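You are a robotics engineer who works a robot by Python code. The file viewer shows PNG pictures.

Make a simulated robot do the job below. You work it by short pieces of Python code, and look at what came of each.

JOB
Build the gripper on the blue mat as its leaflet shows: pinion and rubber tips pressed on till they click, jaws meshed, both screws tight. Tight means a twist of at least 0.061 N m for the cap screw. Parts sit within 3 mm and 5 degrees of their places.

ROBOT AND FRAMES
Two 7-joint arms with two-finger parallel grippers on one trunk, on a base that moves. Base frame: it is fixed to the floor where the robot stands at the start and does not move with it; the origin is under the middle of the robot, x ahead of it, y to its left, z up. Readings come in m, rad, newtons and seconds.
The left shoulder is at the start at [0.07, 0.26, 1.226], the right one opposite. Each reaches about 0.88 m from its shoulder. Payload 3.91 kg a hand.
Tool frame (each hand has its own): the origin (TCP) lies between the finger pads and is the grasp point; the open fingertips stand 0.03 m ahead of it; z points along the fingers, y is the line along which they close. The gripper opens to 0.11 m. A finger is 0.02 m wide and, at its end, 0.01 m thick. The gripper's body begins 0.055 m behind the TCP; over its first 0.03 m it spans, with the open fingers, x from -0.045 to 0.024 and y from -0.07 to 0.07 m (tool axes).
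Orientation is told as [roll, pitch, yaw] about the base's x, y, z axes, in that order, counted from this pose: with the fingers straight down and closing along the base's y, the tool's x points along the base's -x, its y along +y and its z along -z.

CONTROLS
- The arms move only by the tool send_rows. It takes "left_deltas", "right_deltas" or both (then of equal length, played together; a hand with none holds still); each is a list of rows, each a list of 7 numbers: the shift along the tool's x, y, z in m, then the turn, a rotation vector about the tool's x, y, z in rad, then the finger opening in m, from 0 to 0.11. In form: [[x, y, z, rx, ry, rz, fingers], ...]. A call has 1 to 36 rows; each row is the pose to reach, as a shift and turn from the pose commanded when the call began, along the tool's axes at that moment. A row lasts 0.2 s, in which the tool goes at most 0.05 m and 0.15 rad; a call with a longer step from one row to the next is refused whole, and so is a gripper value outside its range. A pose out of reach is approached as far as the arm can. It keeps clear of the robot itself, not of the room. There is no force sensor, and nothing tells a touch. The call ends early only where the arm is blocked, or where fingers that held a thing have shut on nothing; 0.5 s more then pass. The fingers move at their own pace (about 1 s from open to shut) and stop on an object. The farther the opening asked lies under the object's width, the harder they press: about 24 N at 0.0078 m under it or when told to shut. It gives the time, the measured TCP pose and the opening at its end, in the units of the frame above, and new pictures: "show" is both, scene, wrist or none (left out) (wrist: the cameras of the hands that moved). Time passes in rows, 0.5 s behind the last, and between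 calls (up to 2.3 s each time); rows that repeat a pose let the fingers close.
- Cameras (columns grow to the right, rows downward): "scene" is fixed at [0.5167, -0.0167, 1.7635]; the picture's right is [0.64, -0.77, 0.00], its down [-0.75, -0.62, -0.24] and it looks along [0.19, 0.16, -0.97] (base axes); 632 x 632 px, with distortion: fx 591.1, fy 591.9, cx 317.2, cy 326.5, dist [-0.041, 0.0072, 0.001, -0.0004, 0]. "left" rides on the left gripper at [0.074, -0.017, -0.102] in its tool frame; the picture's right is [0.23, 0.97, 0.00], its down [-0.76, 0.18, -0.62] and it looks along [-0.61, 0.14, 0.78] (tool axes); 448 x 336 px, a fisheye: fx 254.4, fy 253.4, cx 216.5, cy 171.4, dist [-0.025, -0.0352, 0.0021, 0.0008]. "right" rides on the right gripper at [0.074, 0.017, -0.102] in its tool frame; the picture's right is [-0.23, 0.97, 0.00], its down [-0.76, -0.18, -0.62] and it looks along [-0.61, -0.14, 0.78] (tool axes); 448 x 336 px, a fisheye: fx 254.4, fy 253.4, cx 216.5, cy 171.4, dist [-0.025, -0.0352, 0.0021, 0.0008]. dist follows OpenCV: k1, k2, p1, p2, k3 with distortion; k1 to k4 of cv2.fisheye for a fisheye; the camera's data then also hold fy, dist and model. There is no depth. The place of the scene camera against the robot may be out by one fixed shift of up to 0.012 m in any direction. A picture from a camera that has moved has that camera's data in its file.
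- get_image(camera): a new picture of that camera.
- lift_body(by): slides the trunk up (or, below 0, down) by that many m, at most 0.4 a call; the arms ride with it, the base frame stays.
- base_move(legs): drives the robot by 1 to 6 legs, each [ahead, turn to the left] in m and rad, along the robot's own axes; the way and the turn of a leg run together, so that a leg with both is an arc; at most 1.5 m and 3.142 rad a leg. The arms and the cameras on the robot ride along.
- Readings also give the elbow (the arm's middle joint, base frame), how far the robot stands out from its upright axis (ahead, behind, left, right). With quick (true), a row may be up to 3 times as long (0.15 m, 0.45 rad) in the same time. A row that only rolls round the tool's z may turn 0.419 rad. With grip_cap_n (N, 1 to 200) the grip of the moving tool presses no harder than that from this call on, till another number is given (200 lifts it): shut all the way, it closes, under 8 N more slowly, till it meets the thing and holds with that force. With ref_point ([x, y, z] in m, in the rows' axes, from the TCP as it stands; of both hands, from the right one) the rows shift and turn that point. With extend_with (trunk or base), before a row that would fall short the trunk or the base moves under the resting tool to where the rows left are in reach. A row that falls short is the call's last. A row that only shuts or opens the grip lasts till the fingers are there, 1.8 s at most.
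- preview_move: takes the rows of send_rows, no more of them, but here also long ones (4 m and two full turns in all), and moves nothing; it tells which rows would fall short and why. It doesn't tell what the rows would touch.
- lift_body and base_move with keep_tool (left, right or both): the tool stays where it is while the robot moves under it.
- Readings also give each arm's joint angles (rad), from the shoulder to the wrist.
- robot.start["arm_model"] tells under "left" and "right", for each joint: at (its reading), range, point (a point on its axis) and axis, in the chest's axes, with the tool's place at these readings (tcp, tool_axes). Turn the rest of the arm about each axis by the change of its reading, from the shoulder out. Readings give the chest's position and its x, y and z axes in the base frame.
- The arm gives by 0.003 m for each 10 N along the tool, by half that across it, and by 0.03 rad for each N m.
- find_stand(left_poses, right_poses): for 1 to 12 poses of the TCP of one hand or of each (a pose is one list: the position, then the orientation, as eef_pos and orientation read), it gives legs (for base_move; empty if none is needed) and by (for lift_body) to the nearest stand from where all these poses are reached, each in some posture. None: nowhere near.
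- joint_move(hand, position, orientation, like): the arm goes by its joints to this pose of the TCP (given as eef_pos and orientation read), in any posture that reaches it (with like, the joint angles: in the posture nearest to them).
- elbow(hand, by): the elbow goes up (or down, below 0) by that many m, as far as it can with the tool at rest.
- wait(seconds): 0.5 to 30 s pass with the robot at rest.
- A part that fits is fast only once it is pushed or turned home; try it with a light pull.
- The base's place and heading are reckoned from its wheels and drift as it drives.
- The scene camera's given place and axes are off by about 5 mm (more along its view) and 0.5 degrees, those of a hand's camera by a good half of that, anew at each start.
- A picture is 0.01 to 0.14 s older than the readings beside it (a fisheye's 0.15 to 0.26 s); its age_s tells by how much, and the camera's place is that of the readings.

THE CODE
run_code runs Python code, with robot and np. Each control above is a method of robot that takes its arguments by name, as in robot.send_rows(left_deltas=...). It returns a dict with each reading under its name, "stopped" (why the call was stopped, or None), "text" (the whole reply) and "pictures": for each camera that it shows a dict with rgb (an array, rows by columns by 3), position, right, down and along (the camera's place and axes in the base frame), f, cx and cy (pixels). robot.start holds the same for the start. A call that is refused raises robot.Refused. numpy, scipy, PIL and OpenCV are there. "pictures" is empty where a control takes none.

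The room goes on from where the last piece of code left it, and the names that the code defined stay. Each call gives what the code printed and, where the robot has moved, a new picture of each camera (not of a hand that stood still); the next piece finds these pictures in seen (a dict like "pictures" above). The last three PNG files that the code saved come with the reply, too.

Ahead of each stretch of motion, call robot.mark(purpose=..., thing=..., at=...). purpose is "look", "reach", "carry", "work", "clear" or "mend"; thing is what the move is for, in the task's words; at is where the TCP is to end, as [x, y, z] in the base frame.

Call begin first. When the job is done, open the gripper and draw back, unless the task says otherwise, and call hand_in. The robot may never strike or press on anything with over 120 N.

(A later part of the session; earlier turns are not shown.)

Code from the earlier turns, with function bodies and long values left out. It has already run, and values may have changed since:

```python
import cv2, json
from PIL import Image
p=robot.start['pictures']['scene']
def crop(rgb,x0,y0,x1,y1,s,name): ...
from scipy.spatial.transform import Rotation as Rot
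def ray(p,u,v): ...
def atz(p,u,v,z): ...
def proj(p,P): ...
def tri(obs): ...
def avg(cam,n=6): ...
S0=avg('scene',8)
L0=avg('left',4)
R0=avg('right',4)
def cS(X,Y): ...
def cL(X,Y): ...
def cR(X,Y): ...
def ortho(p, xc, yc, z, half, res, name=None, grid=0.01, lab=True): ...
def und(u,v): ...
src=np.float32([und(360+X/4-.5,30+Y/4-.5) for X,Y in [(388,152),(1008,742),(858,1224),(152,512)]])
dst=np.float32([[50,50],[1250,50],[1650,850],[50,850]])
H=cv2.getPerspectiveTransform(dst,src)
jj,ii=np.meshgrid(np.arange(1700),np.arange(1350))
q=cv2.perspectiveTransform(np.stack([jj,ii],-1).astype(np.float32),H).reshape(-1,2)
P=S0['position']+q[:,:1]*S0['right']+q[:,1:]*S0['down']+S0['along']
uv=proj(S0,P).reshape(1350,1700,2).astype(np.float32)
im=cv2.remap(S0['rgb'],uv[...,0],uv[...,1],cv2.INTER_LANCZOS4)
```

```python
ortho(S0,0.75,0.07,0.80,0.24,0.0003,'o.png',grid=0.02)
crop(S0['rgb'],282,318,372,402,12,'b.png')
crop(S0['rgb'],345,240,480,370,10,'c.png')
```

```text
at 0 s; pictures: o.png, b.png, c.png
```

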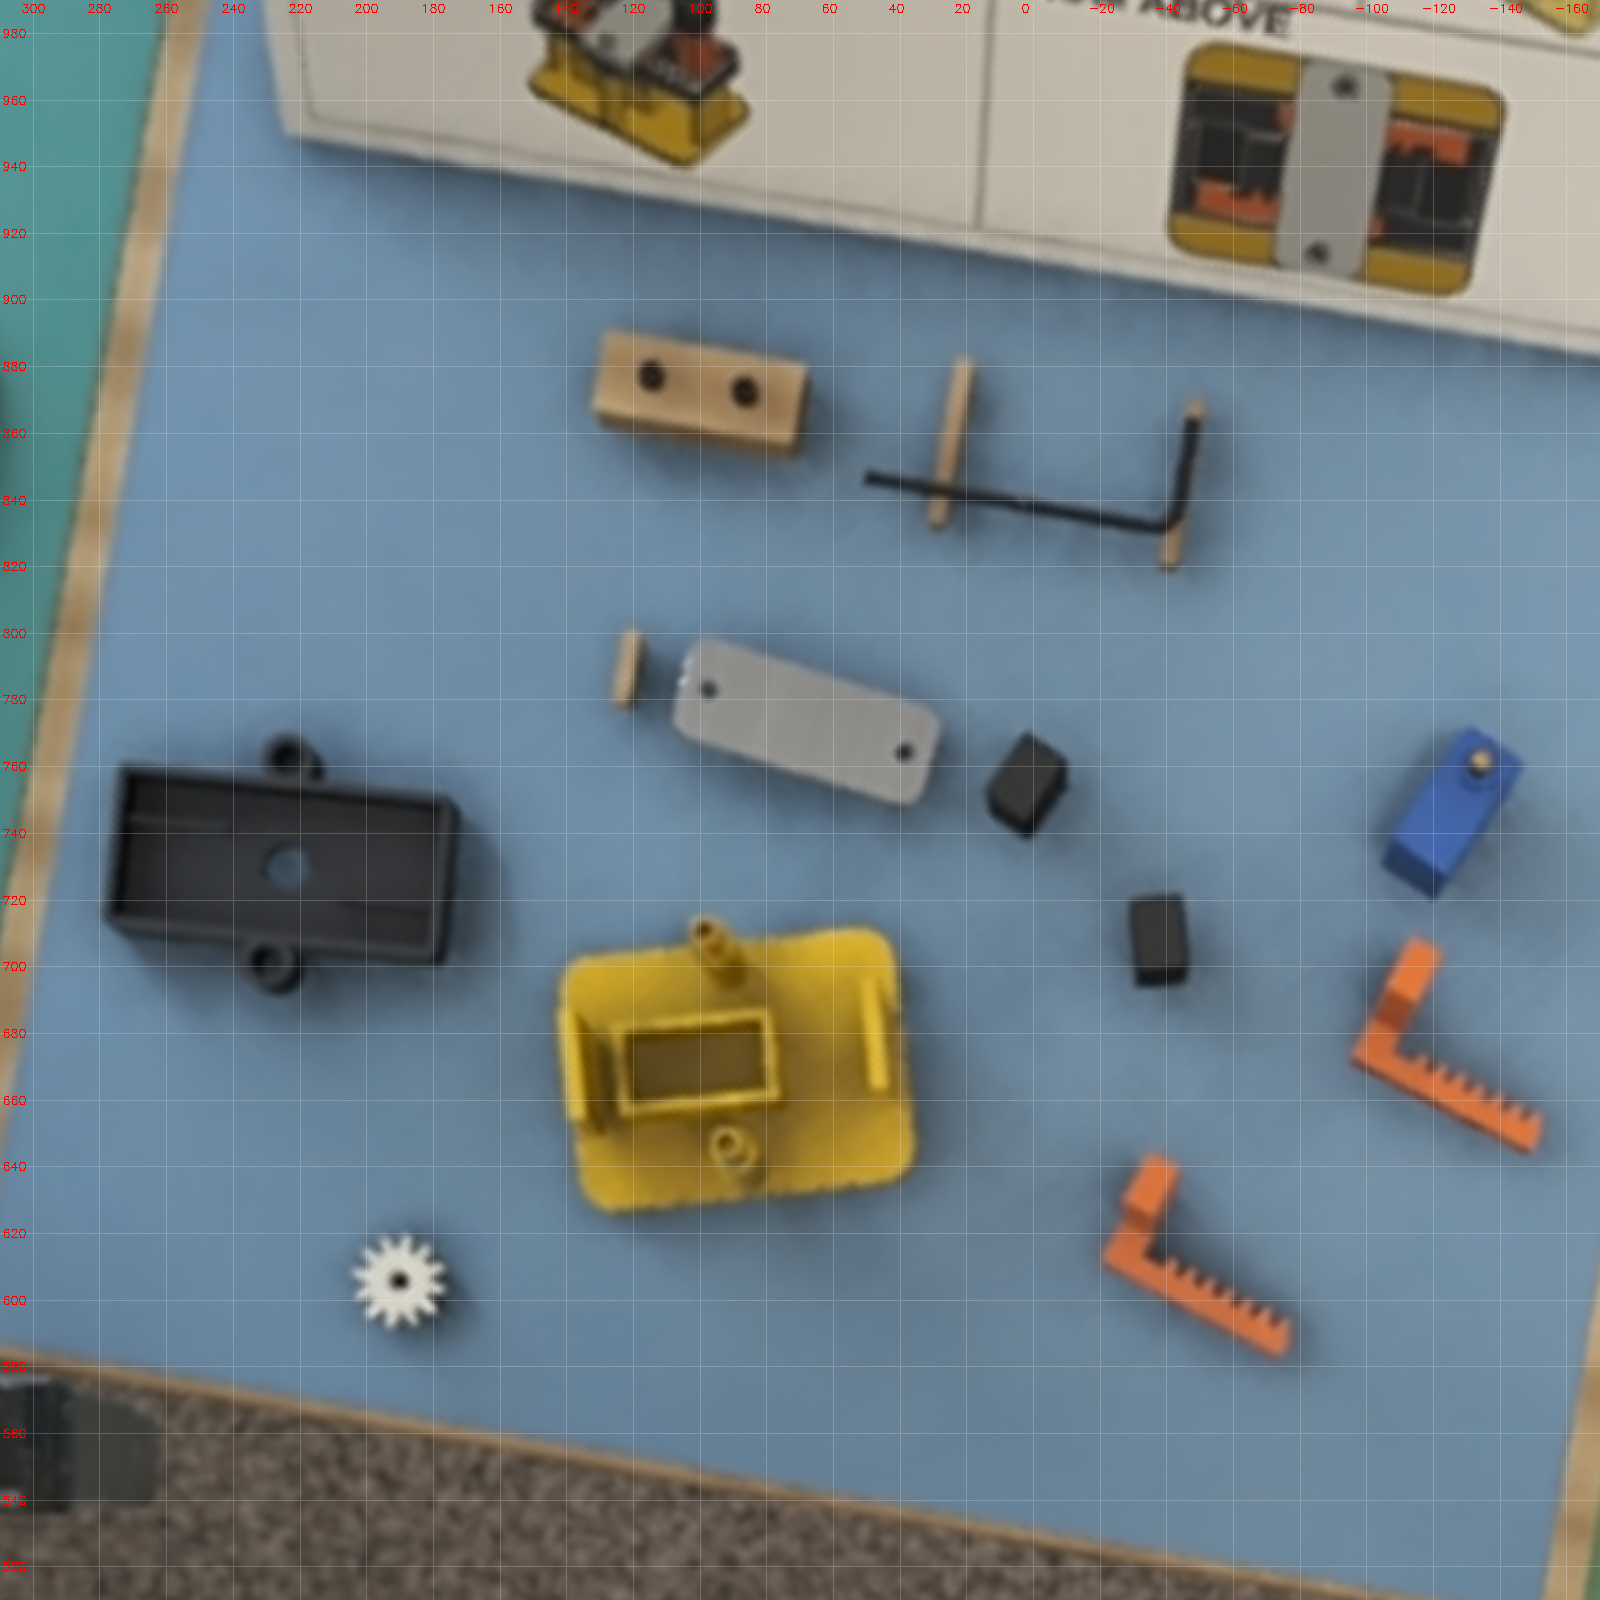

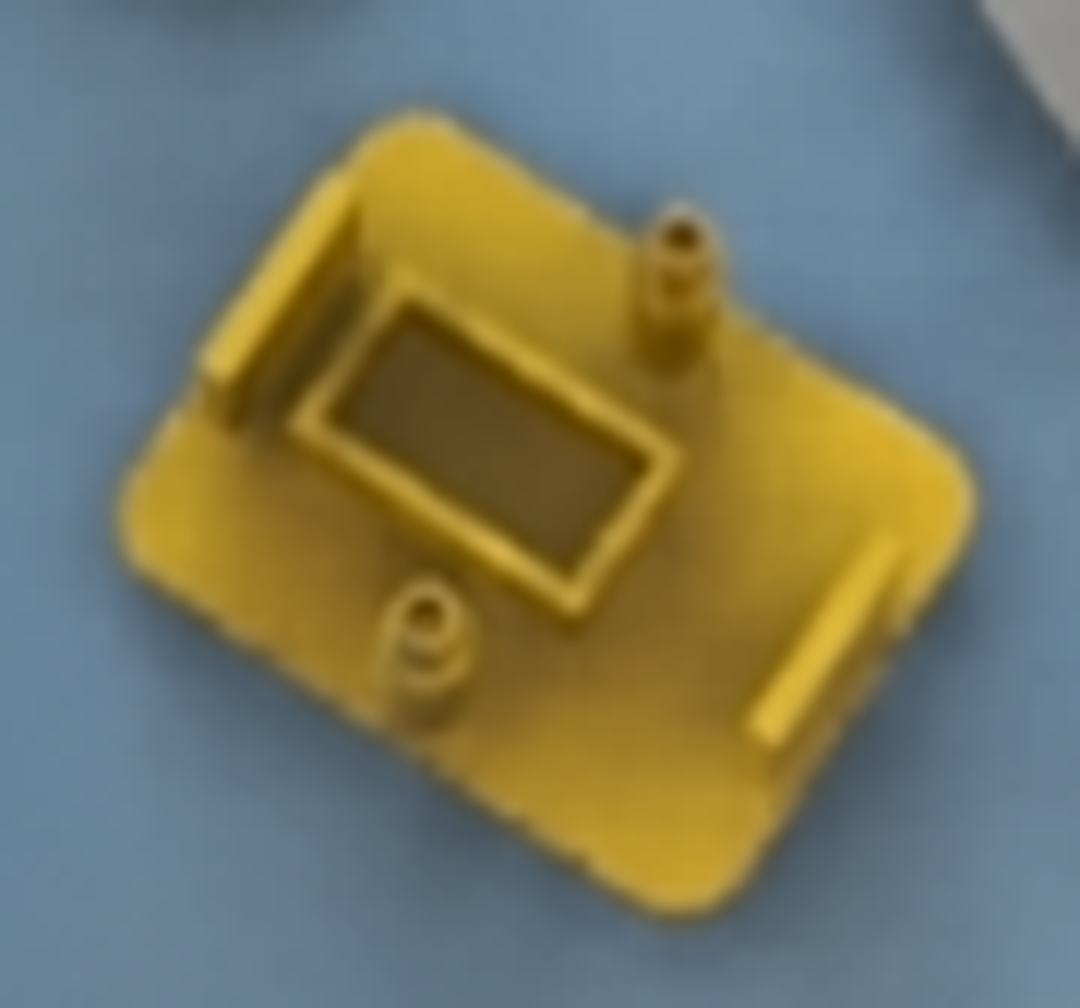

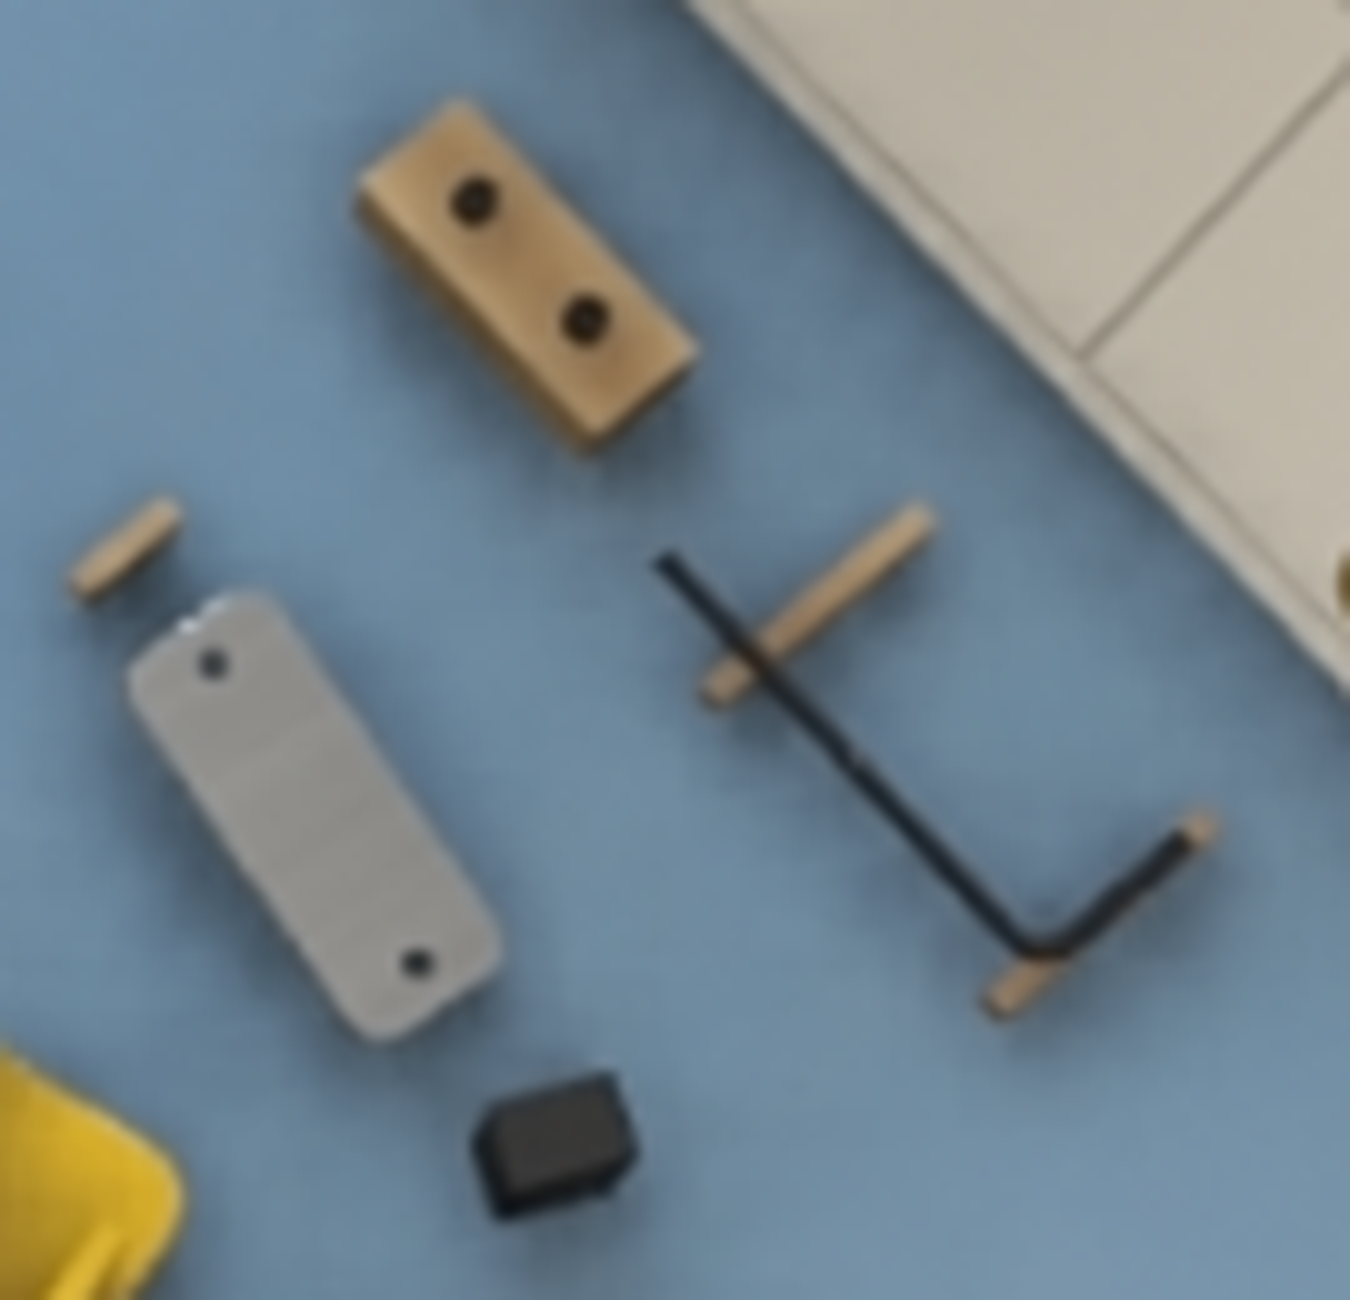

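```python
d=np.radians
LP=[[0.87,0.112,0.845,0,0,d(-10)],[0.865,0.085,0.845,0,0,d(-10)],[0.73,0.223,0.835,0,0,d(-96)],[0.606,0.187,0.832,0,0,0],[0.668,0.087,0.87,0,0,d(-84)],[0.668,0.087,0.98,0,0,d(-84)],[0.637,0.085,0.89,0,0,d(-170)],[0.77,0.066,0.835,0,0,d(-108)],[0.835,0.0,0.835,0,0,d(-100)]]
RP=[[0.74,-0.12,0.855,0,0,d(-36)],[0.668,0.105,0.86,0,0,d(-84)],[0.668,0.12,0.98,0,0,d(-84)],[0.63,-0.035,0.86,0,0,d(-26)],[0.752,0.0,0.84,0,0,d(-40)],[0.835,0.0,0.835,0,0,d(-100)]]
r=robot.find_stand(left_poses=LP); print(r['text'])
r=robot.find_stand(right_poses=RP); print(r['text'])
AM=robot.start['arm_model']
def fk(h,q):
    m=AM[h]; R=np.eye(3); t=np.zeros(3); pts=[]
    for i in range(7):
        a=np.array(m['axis'][i]);a/=np.linalg.norm(a); p=np.array(m['point'][i])
        pts.append(R@p+t)
        Ri=Rot.from_rotvec(a*(q[i]-m['at'][i])).as_matrix()
        t=R@(p-Ri@p)+t; R=R@Ri
    return R@np.array(m['tcp'])+t, R@np.array(m['tool_axes']).T, np.array(pts)
print(fk('left',np.zeros(7)))
R00=np.diag([-1.,1,-1])
def Rm(yaw,roll=0,pitch=0): return Rot.from_euler('xyz',[roll,pitch,yaw]).as_matrix()@R00
from scipy.optimize import least_squares
def ik(h,P,R,chest,q0=None):
    m=AM[h]; lo,hi=np.array(m['range']).T; q0=np.clip(m['at'] if q0 is None else q0,lo+1e-3,hi-1e-3)
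    def f(q):
        p,Rr,_=fk(h,q); return np.r_[p+chest-P,0.3*Rot.from_matrix(Rr@R.T).as_rotvec(),0.002*(q-q0)[:6]]
    s=least_squares(f,q0,bounds=(lo,hi)); return s.x,np.linalg.norm(s.fun[:6]),fk(h,s.x)[2][3]+chest
for ch in ([0.2,0,1.2246],[0.24,0,1.2246],[0.22,0,1.16]):
    print(ch)
    for h,PP in (('left',LP),('right',RP)):
        for p_ in PP:
            q,e,el=ik(h,np.array(p_[:3]),Rm(p_[5]),np.array(ch)); print(h,p_[:3],q.round(2),round(e,4),el.round(2))
for c in ('left','right'):
    for p_ in (robot.start['pictures'][c],L0 if c=='left' else R0): print({k:v for k,v in p_.items() if k!='rgb'})
```

```text
legs: [[0.0, -0.464], [0.3354, 0.0], [0.0, 0.464]]
by: 0.0
legs: [[0.0, 0.244], [0.3092, 0.0], [0.0, -0.244]]
by: 0.0
(array([ 0.0701,  0.2602, -0.8779]), array([[-1.    ,  0.0001,  0.0002],
       [ 0.0001,  1.    ,  0.0002],
       [-0.0002,  0.0002, -1.    ]]), array([[ 0.0698,  0.1877,  0.0001],
       [ 0.0698,  0.2601,  0.0001],
       [ 0.0698,  0.2601, -0.1134],
       [ 0.1009,  0.2602, -0.3783],
       [ 0.07  ,  0.2602, -0.6104],
       [ 0.07  ,  0.2602, -0.6879],
       [ 0.07  ,  0.2602, -0.7429]]))
[0.2, 0, 1.2246]
left [0.87, 0.112, 0.845] [ 1.54 -0.14 -2.43  0.63 -0.95  0.63  2.39] 0.0001 [0.64 0.19 1.19]
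left [0.865, 0.085, 0.845] [ 1.54 -0.19 -2.47  0.62 -0.92  0.66  2.45] 0.0001 [0.64 0.17 1.19]
left [0.73, 0.223, 0.835] [ 1.56  0.46 -2.02  1.61 -1.11 -0.03  1.04] 0.0 [0.62 0.4  1.21]
left [0.606, 0.187, 0.832] [ 1.26  0.54 -1.62  2.01 -1.47 -0.32  3.  ] 0.0149 [0.59 0.43 1.12]
left [0.668, 0.087, 0.87] [ 1.6   0.19 -1.96  1.78 -1.19 -0.05  1.69] 0.0 [0.65 0.3  1.23]
left [0.668, 0.087, 0.98] [ 1.81  0.22 -1.85  1.9  -1.28  0.15  1.77] 0.0 [0.64 0.31 1.31]
left [0.637, 0.085, 0.89] [ 1.64  0.19 -1.93  1.93 -1.22 -0.06  0.32] 0.0 [0.65 0.3  1.24]
left [0.77, 0.066, 0.835] [ 1.54  0.03 -2.03  1.21 -1.12  0.12  0.9 ] 0.0 [0.65 0.24 1.2 ]
left [0.835, 0.0, 0.835] [ 1.52 -0.35 -2.54  0.6  -0.86  0.7   1.07] 0.0002 [0.62 0.11 1.18]
right [0.74, -0.12, 0.855] [ 1.53  0.23 -1.89  1.48 -1.24 -0.02 -2.83] 0.0 [ 0.64 -0.32  1.2 ]
right [0.668, 0.105, 0.86] [ 1.55 -0.33 -1.95  1.22 -1.21  0.11 -1.68] 0.0 [ 0.62 -0.11  1.21]
right [0.668, 0.12, 0.98] [ 1.79 -0.33 -1.83  1.28 -1.31  0.29 -1.62] 0.0 [ 0.61 -0.11  1.29]
right [0.63, -0.035, 0.86] [ 1.51  0.07 -1.86  1.79 -1.3  -0.12 -2.55] 0.0 [ 0.65 -0.26  1.19]
right [0.752, 0.0, 0.84] [ 1.51 -0.11 -1.97  1.13 -1.19  0.11 -2.74] 0.0 [ 0.64 -0.19  1.19]
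right [0.835, 0.0, 0.835] [ 1.53 -0.35 -2.56  0.62 -0.83  0.7  -1.69] 0.0002 [ 0.62 -0.11  1.18]
[0.24, 0, 1.2246]
left [0.87, 0.112, 0.845] [ 1.54  0.02 -2.1   0.93 -1.12  0.28  2.38] 0.0 [0.69 0.24 1.2 ]
left [0.865, 0.085, 0.845] [ 1.54 -0.04 -2.11  0.91 -1.11  0.3   2.42] 0.0 [0.69 0.22 1.2 ]
left [0.73, 0.223, 0.835] [ 1.55  0.5  -2.02  1.78 -1.12 -0.11  1.15] 0.0 [0.65 0.42 1.21]
left [0.606, 0.187, 0.832] [ 1.19  0.59 -1.59  2.1  -1.47 -0.35  3.  ] 0.0346 [0.62 0.45 1.1 ]
left [0.668, 0.087, 0.87] [ 1.59  0.19 -1.95  1.93 -1.21 -0.11  1.82] 0.0 [0.69 0.3  1.22]
left [0.668, 0.087, 0.98] [ 1.82  0.22 -1.83  2.06 -1.28  0.12  1.92] 0.0 [0.68 0.31 1.31]
left [0.637, 0.085, 0.89] [ 1.63  0.18 -1.92  2.07 -1.24 -0.11  0.47] 0.0 [0.69 0.3  1.24]
left [0.77, 0.066, 0.835] [ 1.54  0.08 -2.01  1.42 -1.13  0.03  1.04] 0.0 [0.69 0.26 1.2 ]
left [0.835, 0.0, 0.835] [ 1.52 -0.21 -2.14  0.85 -1.1   0.32  0.98] 0.0001 [0.67 0.15 1.19]
right [0.74, -0.12, 0.855] [ 1.51  0.27 -1.87  1.66 -1.27 -0.08 -2.7 ] 0.0 [ 0.68 -0.33  1.19]
right [0.668, 0.105, 0.86] [ 1.54 -0.31 -1.92  1.38 -1.23  0.04 -1.54] 0.0 [ 0.66 -0.12  1.2 ]
right [0.668, 0.12, 0.98] [ 1.79 -0.32 -1.78  1.45 -1.32  0.24 -1.47] 0.0 [ 0.65 -0.11  1.29]
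right [0.63, -0.035, 0.86] [ 1.49  0.06 -1.85  1.93 -1.33 -0.17 -2.4 ] 0.0 [ 0.69 -0.25  1.19]
right [0.752, 0.0, 0.84] [ 1.5  -0.06 -1.93  1.34 -1.21  0.01 -2.6 ] 0.0 [ 0.68 -0.21  1.19]
right [0.835, 0.0, 0.835] [ 1.51 -0.21 -2.11  0.84 -1.13  0.29 -1.84] 0.0001 [ 0.67 -0.16  1.19]
[0.22, 0, 1.16]
left [0.87, 0.112, 0.845] [ 1.65 -0.01 -2.12  0.88 -1.18  0.41  2.34] 0.0001 [0.67 0.23 1.18]
left [0.865, 0.085, 0.845] [ 1.65 -0.06 -2.13  0.86 -1.17  0.43  2.38] 0.0001 [0.67 0.21 1.17]
left [0.73, 0.223, 0.835] [ 1.68  0.51 -1.98  1.79 -1.2   0.02  1.16] 0.0 [0.63 0.42 1.19]
left [0.606, 0.187, 0.832] [ 1.39  0.61 -1.61  2.12 -1.47 -0.15  3.  ] 0.0452 [0.61 0.45 1.1 ]
left [0.668, 0.087, 0.87] [ 1.73  0.21 -1.89  1.94 -1.25  0.04  1.82] 0.0 [0.66 0.31 1.21]
left [0.668, 0.087, 0.98] [ 1.94  0.24 -1.77  1.99 -1.32  0.29  1.85] 0.0 [0.64 0.32 1.29]
left [0.637, 0.085, 0.89] [ 1.77  0.21 -1.85  2.07 -1.27  0.05  0.45] 0.0 [0.66 0.31 1.22]
left [0.77, 0.066, 0.835] [ 1.66  0.09 -1.97  1.42 -1.2   0.14  1.03] 0.0 [0.67 0.26 1.18]
left [0.835, 0.0, 0.835] [ 1.64 -0.23 -2.16  0.83 -1.15  0.45  0.96] 0.0001 [0.65 0.15 1.17]
right [0.74, -0.12, 0.855] [ 1.63  0.28 -1.82  1.66 -1.33  0.04 -2.7 ] 0.0 [ 0.66 -0.33  1.18]
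right [0.668, 0.105, 0.86] [ 1.67 -0.29 -1.85  1.39 -1.28  0.15 -1.56] 0.0 [ 0.64 -0.12  1.19]
right [0.668, 0.12, 0.98] [ 1.92 -0.31 -1.74  1.37 -1.37  0.38 -1.55] 0.0 [ 0.62 -0.11  1.27]
right [0.63, -0.035, 0.86] [ 1.62  0.08 -1.77  1.95 -1.37 -0.02 -2.39] 0.0 [ 0.67 -0.26  1.17]
right [0.752, 0.0, 0.84] [ 1.62 -0.05 -1.89  1.34 -1.27  0.13 -2.61] 0.0 [ 0.67 -0.21  1.17]
right [0.835, 0.0, 0.835] [ 1.63 -0.23 -2.15  0.82 -1.16  0.44 -1.84] 0.0001 [ 0.65 -0.15  1.17]
{'position': array([0.4664, 0.2327, 1.203 ]), 'right': array([-0.2276,  0.9738, -0.0008]), 'down': array([0.7607, 0.1783, 0.6242]), 'along': array([ 0.608 ,  0.1415, -0.7813]), 'f': 254.4, 'cx': 216.5, 'cy': 171.4, 'fy': 253.4, 'dist': array([-0.025 , -0.0352,  0.0021,  0.0008]), 'model': 'fisheye', 'age_s': 0.261}
{'position': array([0.4664, 0.2327, 1.203 ]), 'right': array([-0.2276,  0.9738, -0.0008]), 'down': array([0.7607, 0.1783, 0.6242]), 'along': array([ 0.608 ,  0.1415, -0.7813]), 'f': 254.4, 'cx': 216.5, 'cy': 171.4, 'fy': 253.4, 'dist': array([-0.025 , -0.0352,  0.0021,  0.0008]), 'model': 'fisheye', 'age_s': 0.261}
{'position': array([ 0.2941, -0.1035,  1.1882]), 'right': array([0.2266, 0.974 , 0.0006]), 'down': array([ 0.7617, -0.1776,  0.623 ]), 'along': array([ 0.6069, -0.1408, -0.7822]), 'f': 254.4, 'cx': 216.5, 'cy': 171.4, 'fy': 253.4, 'dist': array([-0.025 , -0.0352,  0.0021,  0.0008]), 'model': 'fisheye', 'age_s': 0.185}
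{'position': array([ 0.2941, -0.1035,  1.1882]), 'right': array([0.2266, 0.974 , 0.0006]), 'down': array([ 0.7617, -0.1776,  0.623 ]), 'along': array([ 0.6069, -0.1408, -0.7822]), 'f': 254.4, 'cx': 216.5, 'cy': 171.4, 'fy': 253.4, 'dist': array([-0.025 , -0.0352,  0.0021,  0.0008]), 'model': 'fisheye', 'age_s': 0.185}
at 0 s; pictures: scene
```

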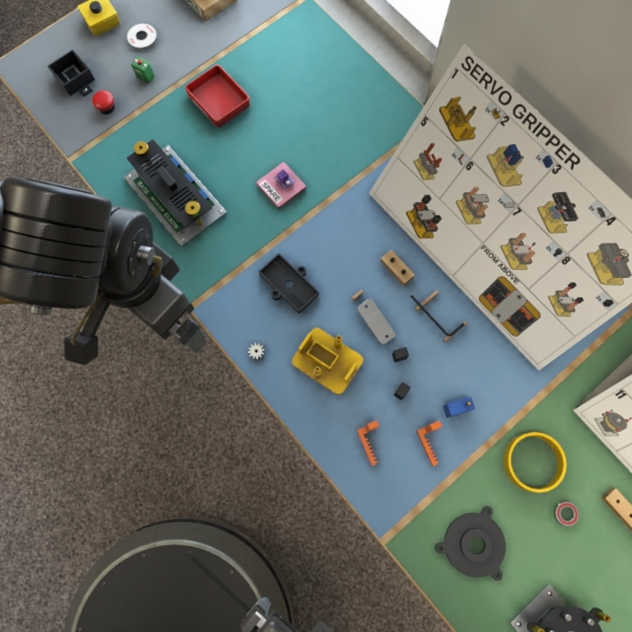

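```python
robot.mark(purpose='reach',thing='parts on the blue mat',at=[0.587,-0.122,1.086])
r=robot.base_move(legs=[[0.22,0.0]]); print(r['text']); rb=r
S1=avg('scene',6);L1=avg('left',4);R1=avg('right',4)
for p_ in (L1,R1): print({k:v for k,v in p_.items() if k in('position','right','down','along')})
crop(L1['rgb'],0,0,448,336,3,'l.png');crop(R1['rgb'],0,0,448,336,3,'r.png')
```

```text
t: 2.4
left_eef_pos: [0.761, 0.2463, 1.1001]
left_orientation: [0.001, 0.0, -0.005]
left_finger_gap: 0.1098
left_joint angles: [2.046, 0.532, -1.883, 1.695, -1.461, 0.394, 2.691]
left_elbow: [0.6003, 0.425, 1.3743]
right_eef_pos: [0.5849, -0.124, 1.0858]
right_orientation: [0.001, 0.001, -0.004]
right_finger_gap: 0.1099
right_joint angles: [1.939, 0.342, -1.494, 2.349, -1.459, 0.386, -2.67]
right_elbow: [0.629, -0.3608, 1.3607]
trunk travel left (down, up): [-0.736, 0.204]
robot x, y, heading: [0.2212, 0.0009, -0.002]
stands out: [0.59, 0.284, 0.502, 0.427]
chest position: [0.2181, -0.0008, 1.2251]
chest axes: [[1.0, -0.006, 0.0008], [0.006, 1.0, 0.0], [-0.0008, 0.0001, 1.0]]
{'position': array([0.6881, 0.2286, 1.2037]), 'right': array([-0.2217,  0.9751,  0.0003]), 'down': array([0.7619, 0.173 , 0.6242]), 'along': array([ 0.6086,  0.1387, -0.7813])}
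{'position': array([ 0.5119, -0.1058,  1.19  ]), 'right': array([0.2327, 0.9725, 0.0001]), 'down': array([ 0.7604, -0.182 ,  0.6234]), 'along': array([ 0.6064, -0.1449, -0.7819])}
at 2 s; pictures: scene, right, left, l.png, r.png
```

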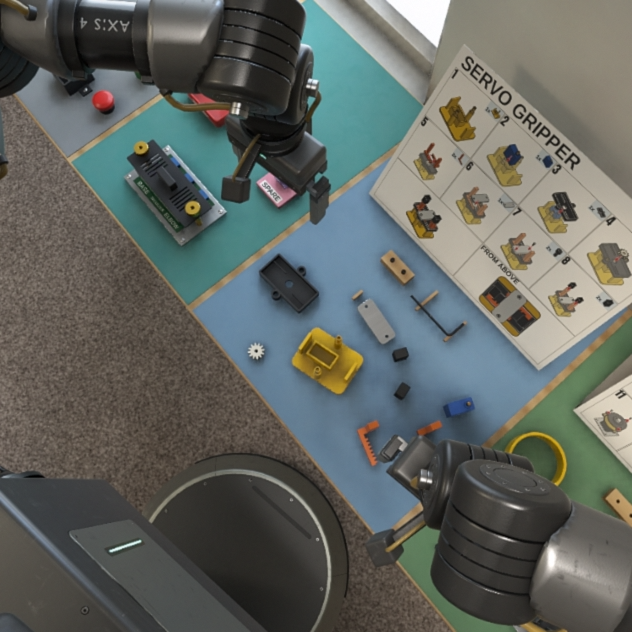

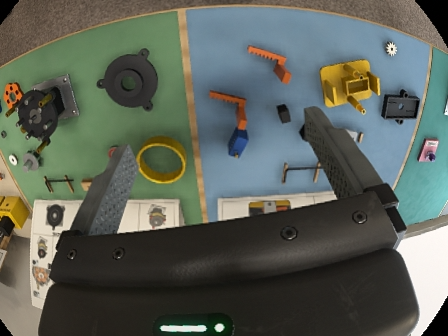

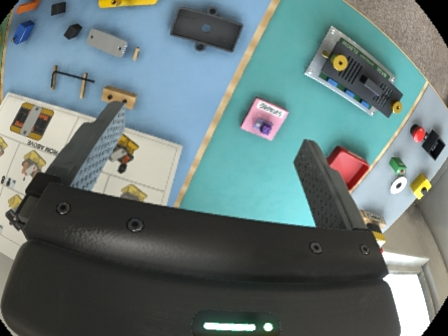

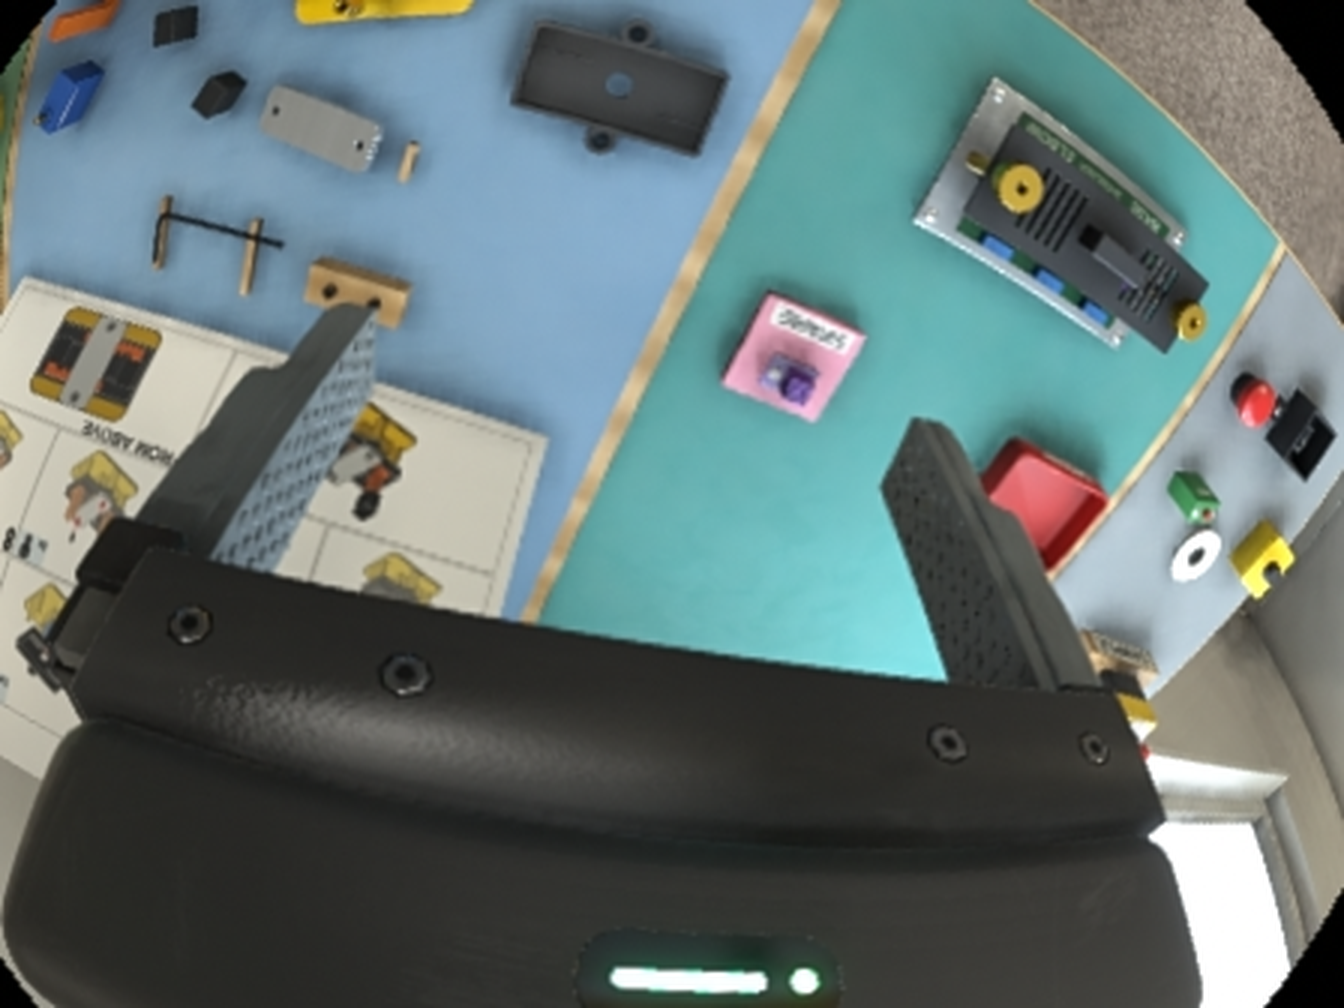

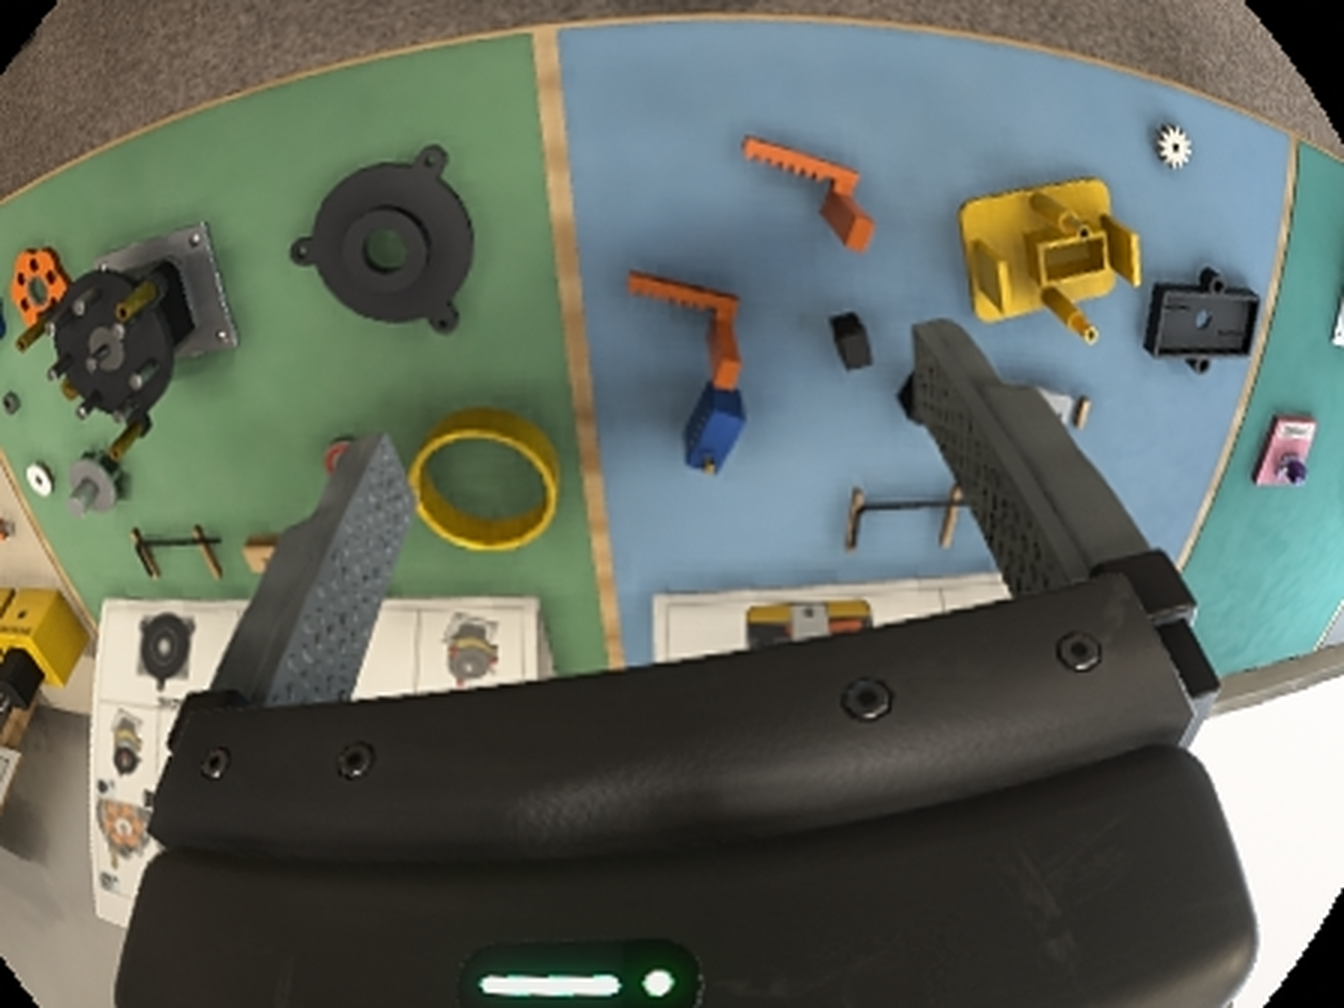

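```python
def orth(M):
    U,_,Vt=np.linalg.svd(M); return U@Vt
CAM={'left':(np.array([0.074,-0.017,-0.102]),orth(np.array([[0.2265,0.974,0],[-0.761,0.177,-0.624],[-0.608,0.1413,0.7813]]).T)),
     'right':(np.array([0.074,0.017,-0.102]),orth(np.array([[-0.2265,0.974,0],[-0.761,-0.177,-0.624],[-0.608,-0.1413,0.7813]]).T))}
CAM0=dict(CAM)
def campose(h,P,R,rgb=None):
    t,C=CAM[h]; W=R@C
    return dict(position=P+R@t,right=W[:,0],down=W[:,1],along=W[:,2],f=254.4,fy=253.4,cx=216.5,cy=171.4,dist=np.array([-0.025,-0.0352,0.0021,0.0008]),model='fisheye',rgb=rgb)
def box(x0,x1,y0,y1,z0,z1):
    c=np.array([[x,y,z] for x in(x0,x1) for y in(y0,y1) for z in(z0,z1)])
    return [c[[i,j]] for i in range(8) for j in range(i+1,8) if bin(i^j).count('1')==1]
def circ(x,y,z,r,n=32):
    a=np.linspace(0,2*np.pi,n+1); return [np.stack([x+r*np.cos(a),y+r*np.sin(a),0*a+z],-1)]
def view(p,name,roi=None,s=4,lines=(),pts=(),gam=1.0,ticks=True):
    x0,y0,x1,y1=roi or (0,0,p['rgb'].shape[1],p['rgb'].shape[0])
    rgb=p['rgb'] if gam==1 else (255*(p['rgb']/255.)**gam).astype(np.uint8)
    im=np.array(Image.fromarray(rgb).crop((x0,y0,x1,y1)).resize((int((x1-x0)*s),int((y1-y0)*s)),Image.BICUBIC))
    T=lambda uv:(uv+.5-[x0,y0])*s
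    for l in lines:
        l=np.array(l)
        if len(l)<8: l=np.concatenate([np.linspace(l[i],l[i+1],8) for i in range(len(l)-1)])
        cv2.polylines(im,[np.round(T(proj(p,l))*16).astype(np.int32)],False,(0,255,0),1,cv2.LINE_AA,4)
    for q in pts:
        u=T(proj(p,q))[0]; cv2.drawMarker(im,(int(u[0]),int(u[1])),(255,0,255),cv2.MARKER_CROSS,9,1)
    if ticks:
        st=10 if s>=5 else 20
        for u in range(-(-x0//st)*st,x1,st):
            X=int((u+.5-x0)*s); cv2.line(im,(X,0),(X,6),(255,0,0),1); cv2.putText(im,str(u),(X-10,17),0,.38,(255,0,0),1)
        for v in range(-(-y0//st)*st,y1,st):
            Y=int((v+.5-y0)*s); cv2.line(im,(0,Y),(6,Y),(255,0,0),1); cv2.putText(im,str(v),(8,Y+4),0,.38,(255,0,0),1)
    if name: Image.fromarray(im).save(name)
    return im
def fingers(g): return box(-.01,.01,g/2,g/2+.01,-.03,.03)+box(-.01,.01,-g/2,-g/2-.01,-.03,.03)
view(campose('left',np.zeros(3),np.eye(3),L1['rgb']),'l.png',(20,80,400,250),4,fingers(0.11))
view(campose('right',np.zeros(3),np.eye(3),R1['rgb']),'r.png',(40,80,420,250),4,fingers(0.11))
view(S1,'s.png',(200,30,360,240),6)
```

```text
at 2 s; pictures: l.png, r.png, s.png
```

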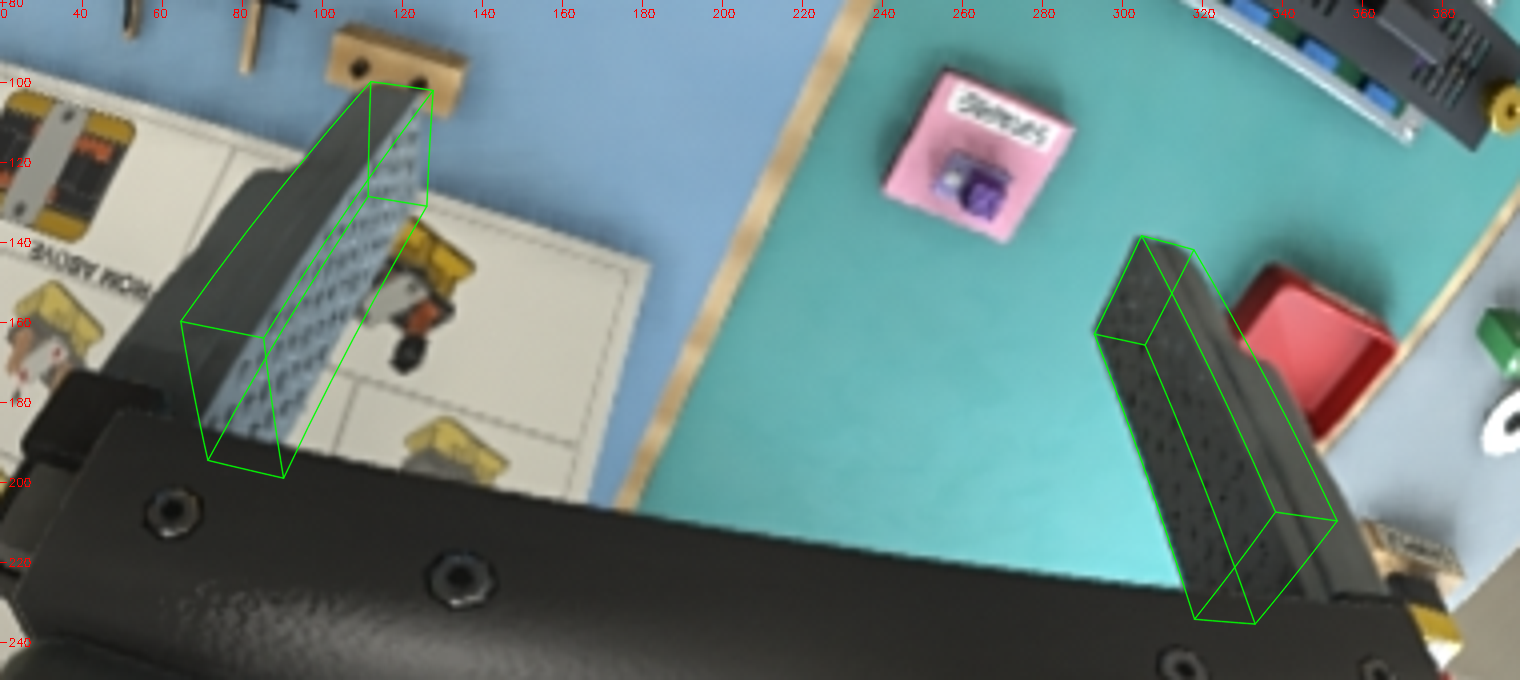

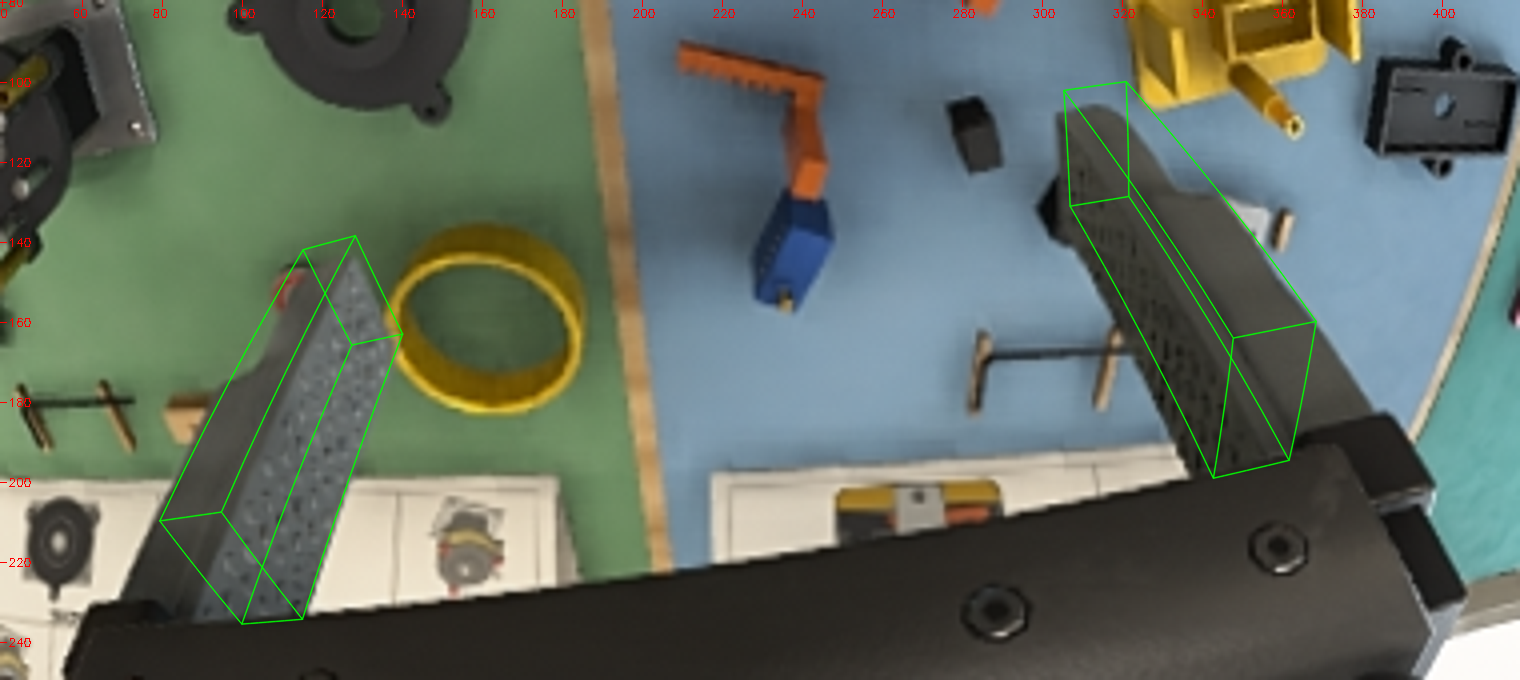

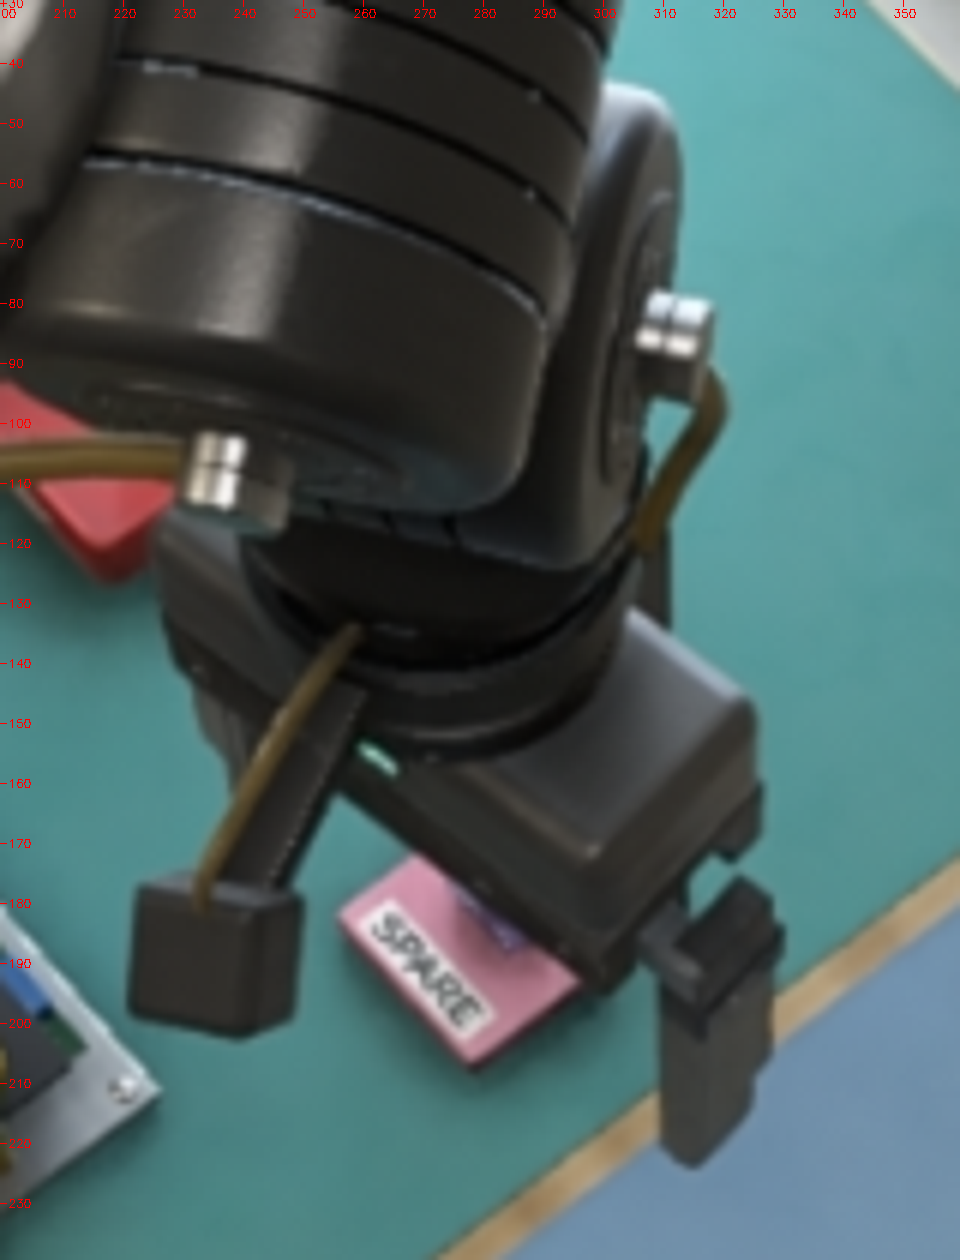

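```python
CMD={'left':[np.array([0.7605,0.2470,1.0998]),Rm(-0.0045),0.11],'right':[np.array([0.5858,-0.1238,1.0862]),Rm(-0.0045),0.11]}
LOG=[];V={}
def yawof(R): return Rot.from_matrix(R@R00).as_euler('xyz')
def plan(h,wps,v=0.04,w=0.14,blend=0.35,ease=True):
    """wps: list of (P,R,grip); returns absolute poses on a rounded path"""
    P0,R0_,g0=CMD[h]; pts=[(P0,R0_,g0)]
    for P,R,g in wps: pts.append((pts[-1][0] if P is None else np.array(P,float),pts[-1][1] if R is None else R,pts[-1][2] if g is None else g))
    rv=[Rot.from_matrix(b[1]@a[1].T).as_rotvec() for a,b in zip(pts,pts[1:])]
    T=np.array([max(np.linalg.norm(b[0]-a[0])/v,np.linalg.norm(r_)/w,0.3) for a,b,r_ in zip(pts,pts[1:],rv)])
    C=np.r_[0,np.cumsum(T)]; tot=C[-1]
    if ease and tot>1.5:
        n=int(np.ceil(tot+1)); wts=np.ones(n); wts[0]=wts[-1]=0.5
    else: n=int(np.ceil(tot-1e-6)); wts=np.ones(n)
    ss=np.cumsum(wts)/wts.sum()*tot
    def at(s):
        i=min(np.searchsorted(C,s,side='right')-1,len(T)-1); f=(s-C[i])/T[i]; a,b=pts[i],pts[i+1]
        return a[0]+f*(b[0]-a[0]),Rot.from_rotvec(f*rv[i]).as_matrix()@a[1],b[2]
    out=[]
    for s in ss:
        P,R,g=at(s)
        for k in range(1,len(T)):
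            hw=blend*min(T[k-1],T[k])
            if abs(s-C[k])<hw:
                u=(s-C[k]+hw)/(2*hw); P=(1-u)**2*at(C[k]-hw)[0]+2*u*(1-u)*pts[k][0]+u*u*at(C[k]+hw)[0]
        out.append((P,R,g))
    return out
def run(quiet=False,**kw):
    paths={h:kw.pop(h) for h in ('left','right') if h in kw}
    n=max(len(p) for p in paths.values())
    for h in paths: paths[h]=list(paths[h])+[paths[h][-1]]*(n-len(paths[h]))
    for i0 in range(0,n,36):
        a={}
        for h,pa in paths.items():
            P0,R0_,_=CMD[h]
            a[h+'_deltas']=[[*map(float,R0_.T@(P-P0)),*map(float,Rot.from_matrix(R0_.T@R).as_rotvec()),float(g)] for P,R,g in pa[i0:i0+36]]
        r=robot.send_rows(**a,**kw)
        for h,pa in paths.items():
            CMD[h]=list(pa[i0:i0+36][-1])
            e=np.array(r[h+'_eef_pos']); o=r[h+'_orientation']; Rr=Rm(o[2],o[0],o[1])
            LOG.append((h,CMD[h][0].copy(),CMD[h][1].copy(),e,Rr,r))
            if not quiet or r['stopped']: print(h,'t',r['t'],'cmd',CMD[h][0],'yaw %.1f'%np.degrees(yawof(CMD[h][1])[2]),'err mm',((e-CMD[h][0])*1e3).round(1),'mrad',(Rot.from_matrix(Rr@CMD[h][1].T).as_rotvec()*1e3).round(0),'gap',r[h+'_finger_gap'],'q',r[h+'_joint angles'])
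        if r['stopped']: print('STOPPED',r['stopped'],r['text']); raise RuntimeError('stopped')
    return r
def go(h,*wps,v=0.04,w=0.14,blend=0.35,**kw): return run(**{h:plan(h,wps,v,w,blend)},**kw)
def snap(h,name,n=5):
    p=avg(h,n); V[name]=dict(h=h,P=CMD[h][0].copy(),R=CMD[h][1].copy(),given=p,rgb=p['rgb']); return cam(name)
def cam(name):
    v=V[name]; return campose(v['h'],v['P']+v.get('dP',0),v.get('dR',np.eye(3))@v['R'],v['rgb'])
def tcam(name):
    v=V[name]; return campose(v['h'],np.zeros(3),np.eye(3),v['rgb'])
V['L1']=dict(h='left',P=CMD['left'][0].copy(),R=CMD['left'][1].copy(),given=L1,rgb=L1['rgb'])
V['R1']=dict(h='right',P=CMD['right'][0].copy(),R=CMD['right'][1].copy(),given=R1,rgb=R1['rgb'])
robot.mark(purpose='reach',thing='servo',at=[0.7335,-0.1185,0.915])
go('right',([0.7335,-0.1185,0.915],Rm(d(-34.5)),0.04))
p=snap('right','R2'); view(p,'r.png',s=3)
```

```text
right t 4.3 cmd [ 0.7335 -0.1185  0.915 ] yaw -34.5 err mm [-1.8  0.7 -1.5] mrad [0. 0. 2.] gap 0.0402 q [1.723, 0.237, -1.997, 1.709, -1.164, 0.093, -2.66]
at 4 s; pictures: scene, right, r.png
```

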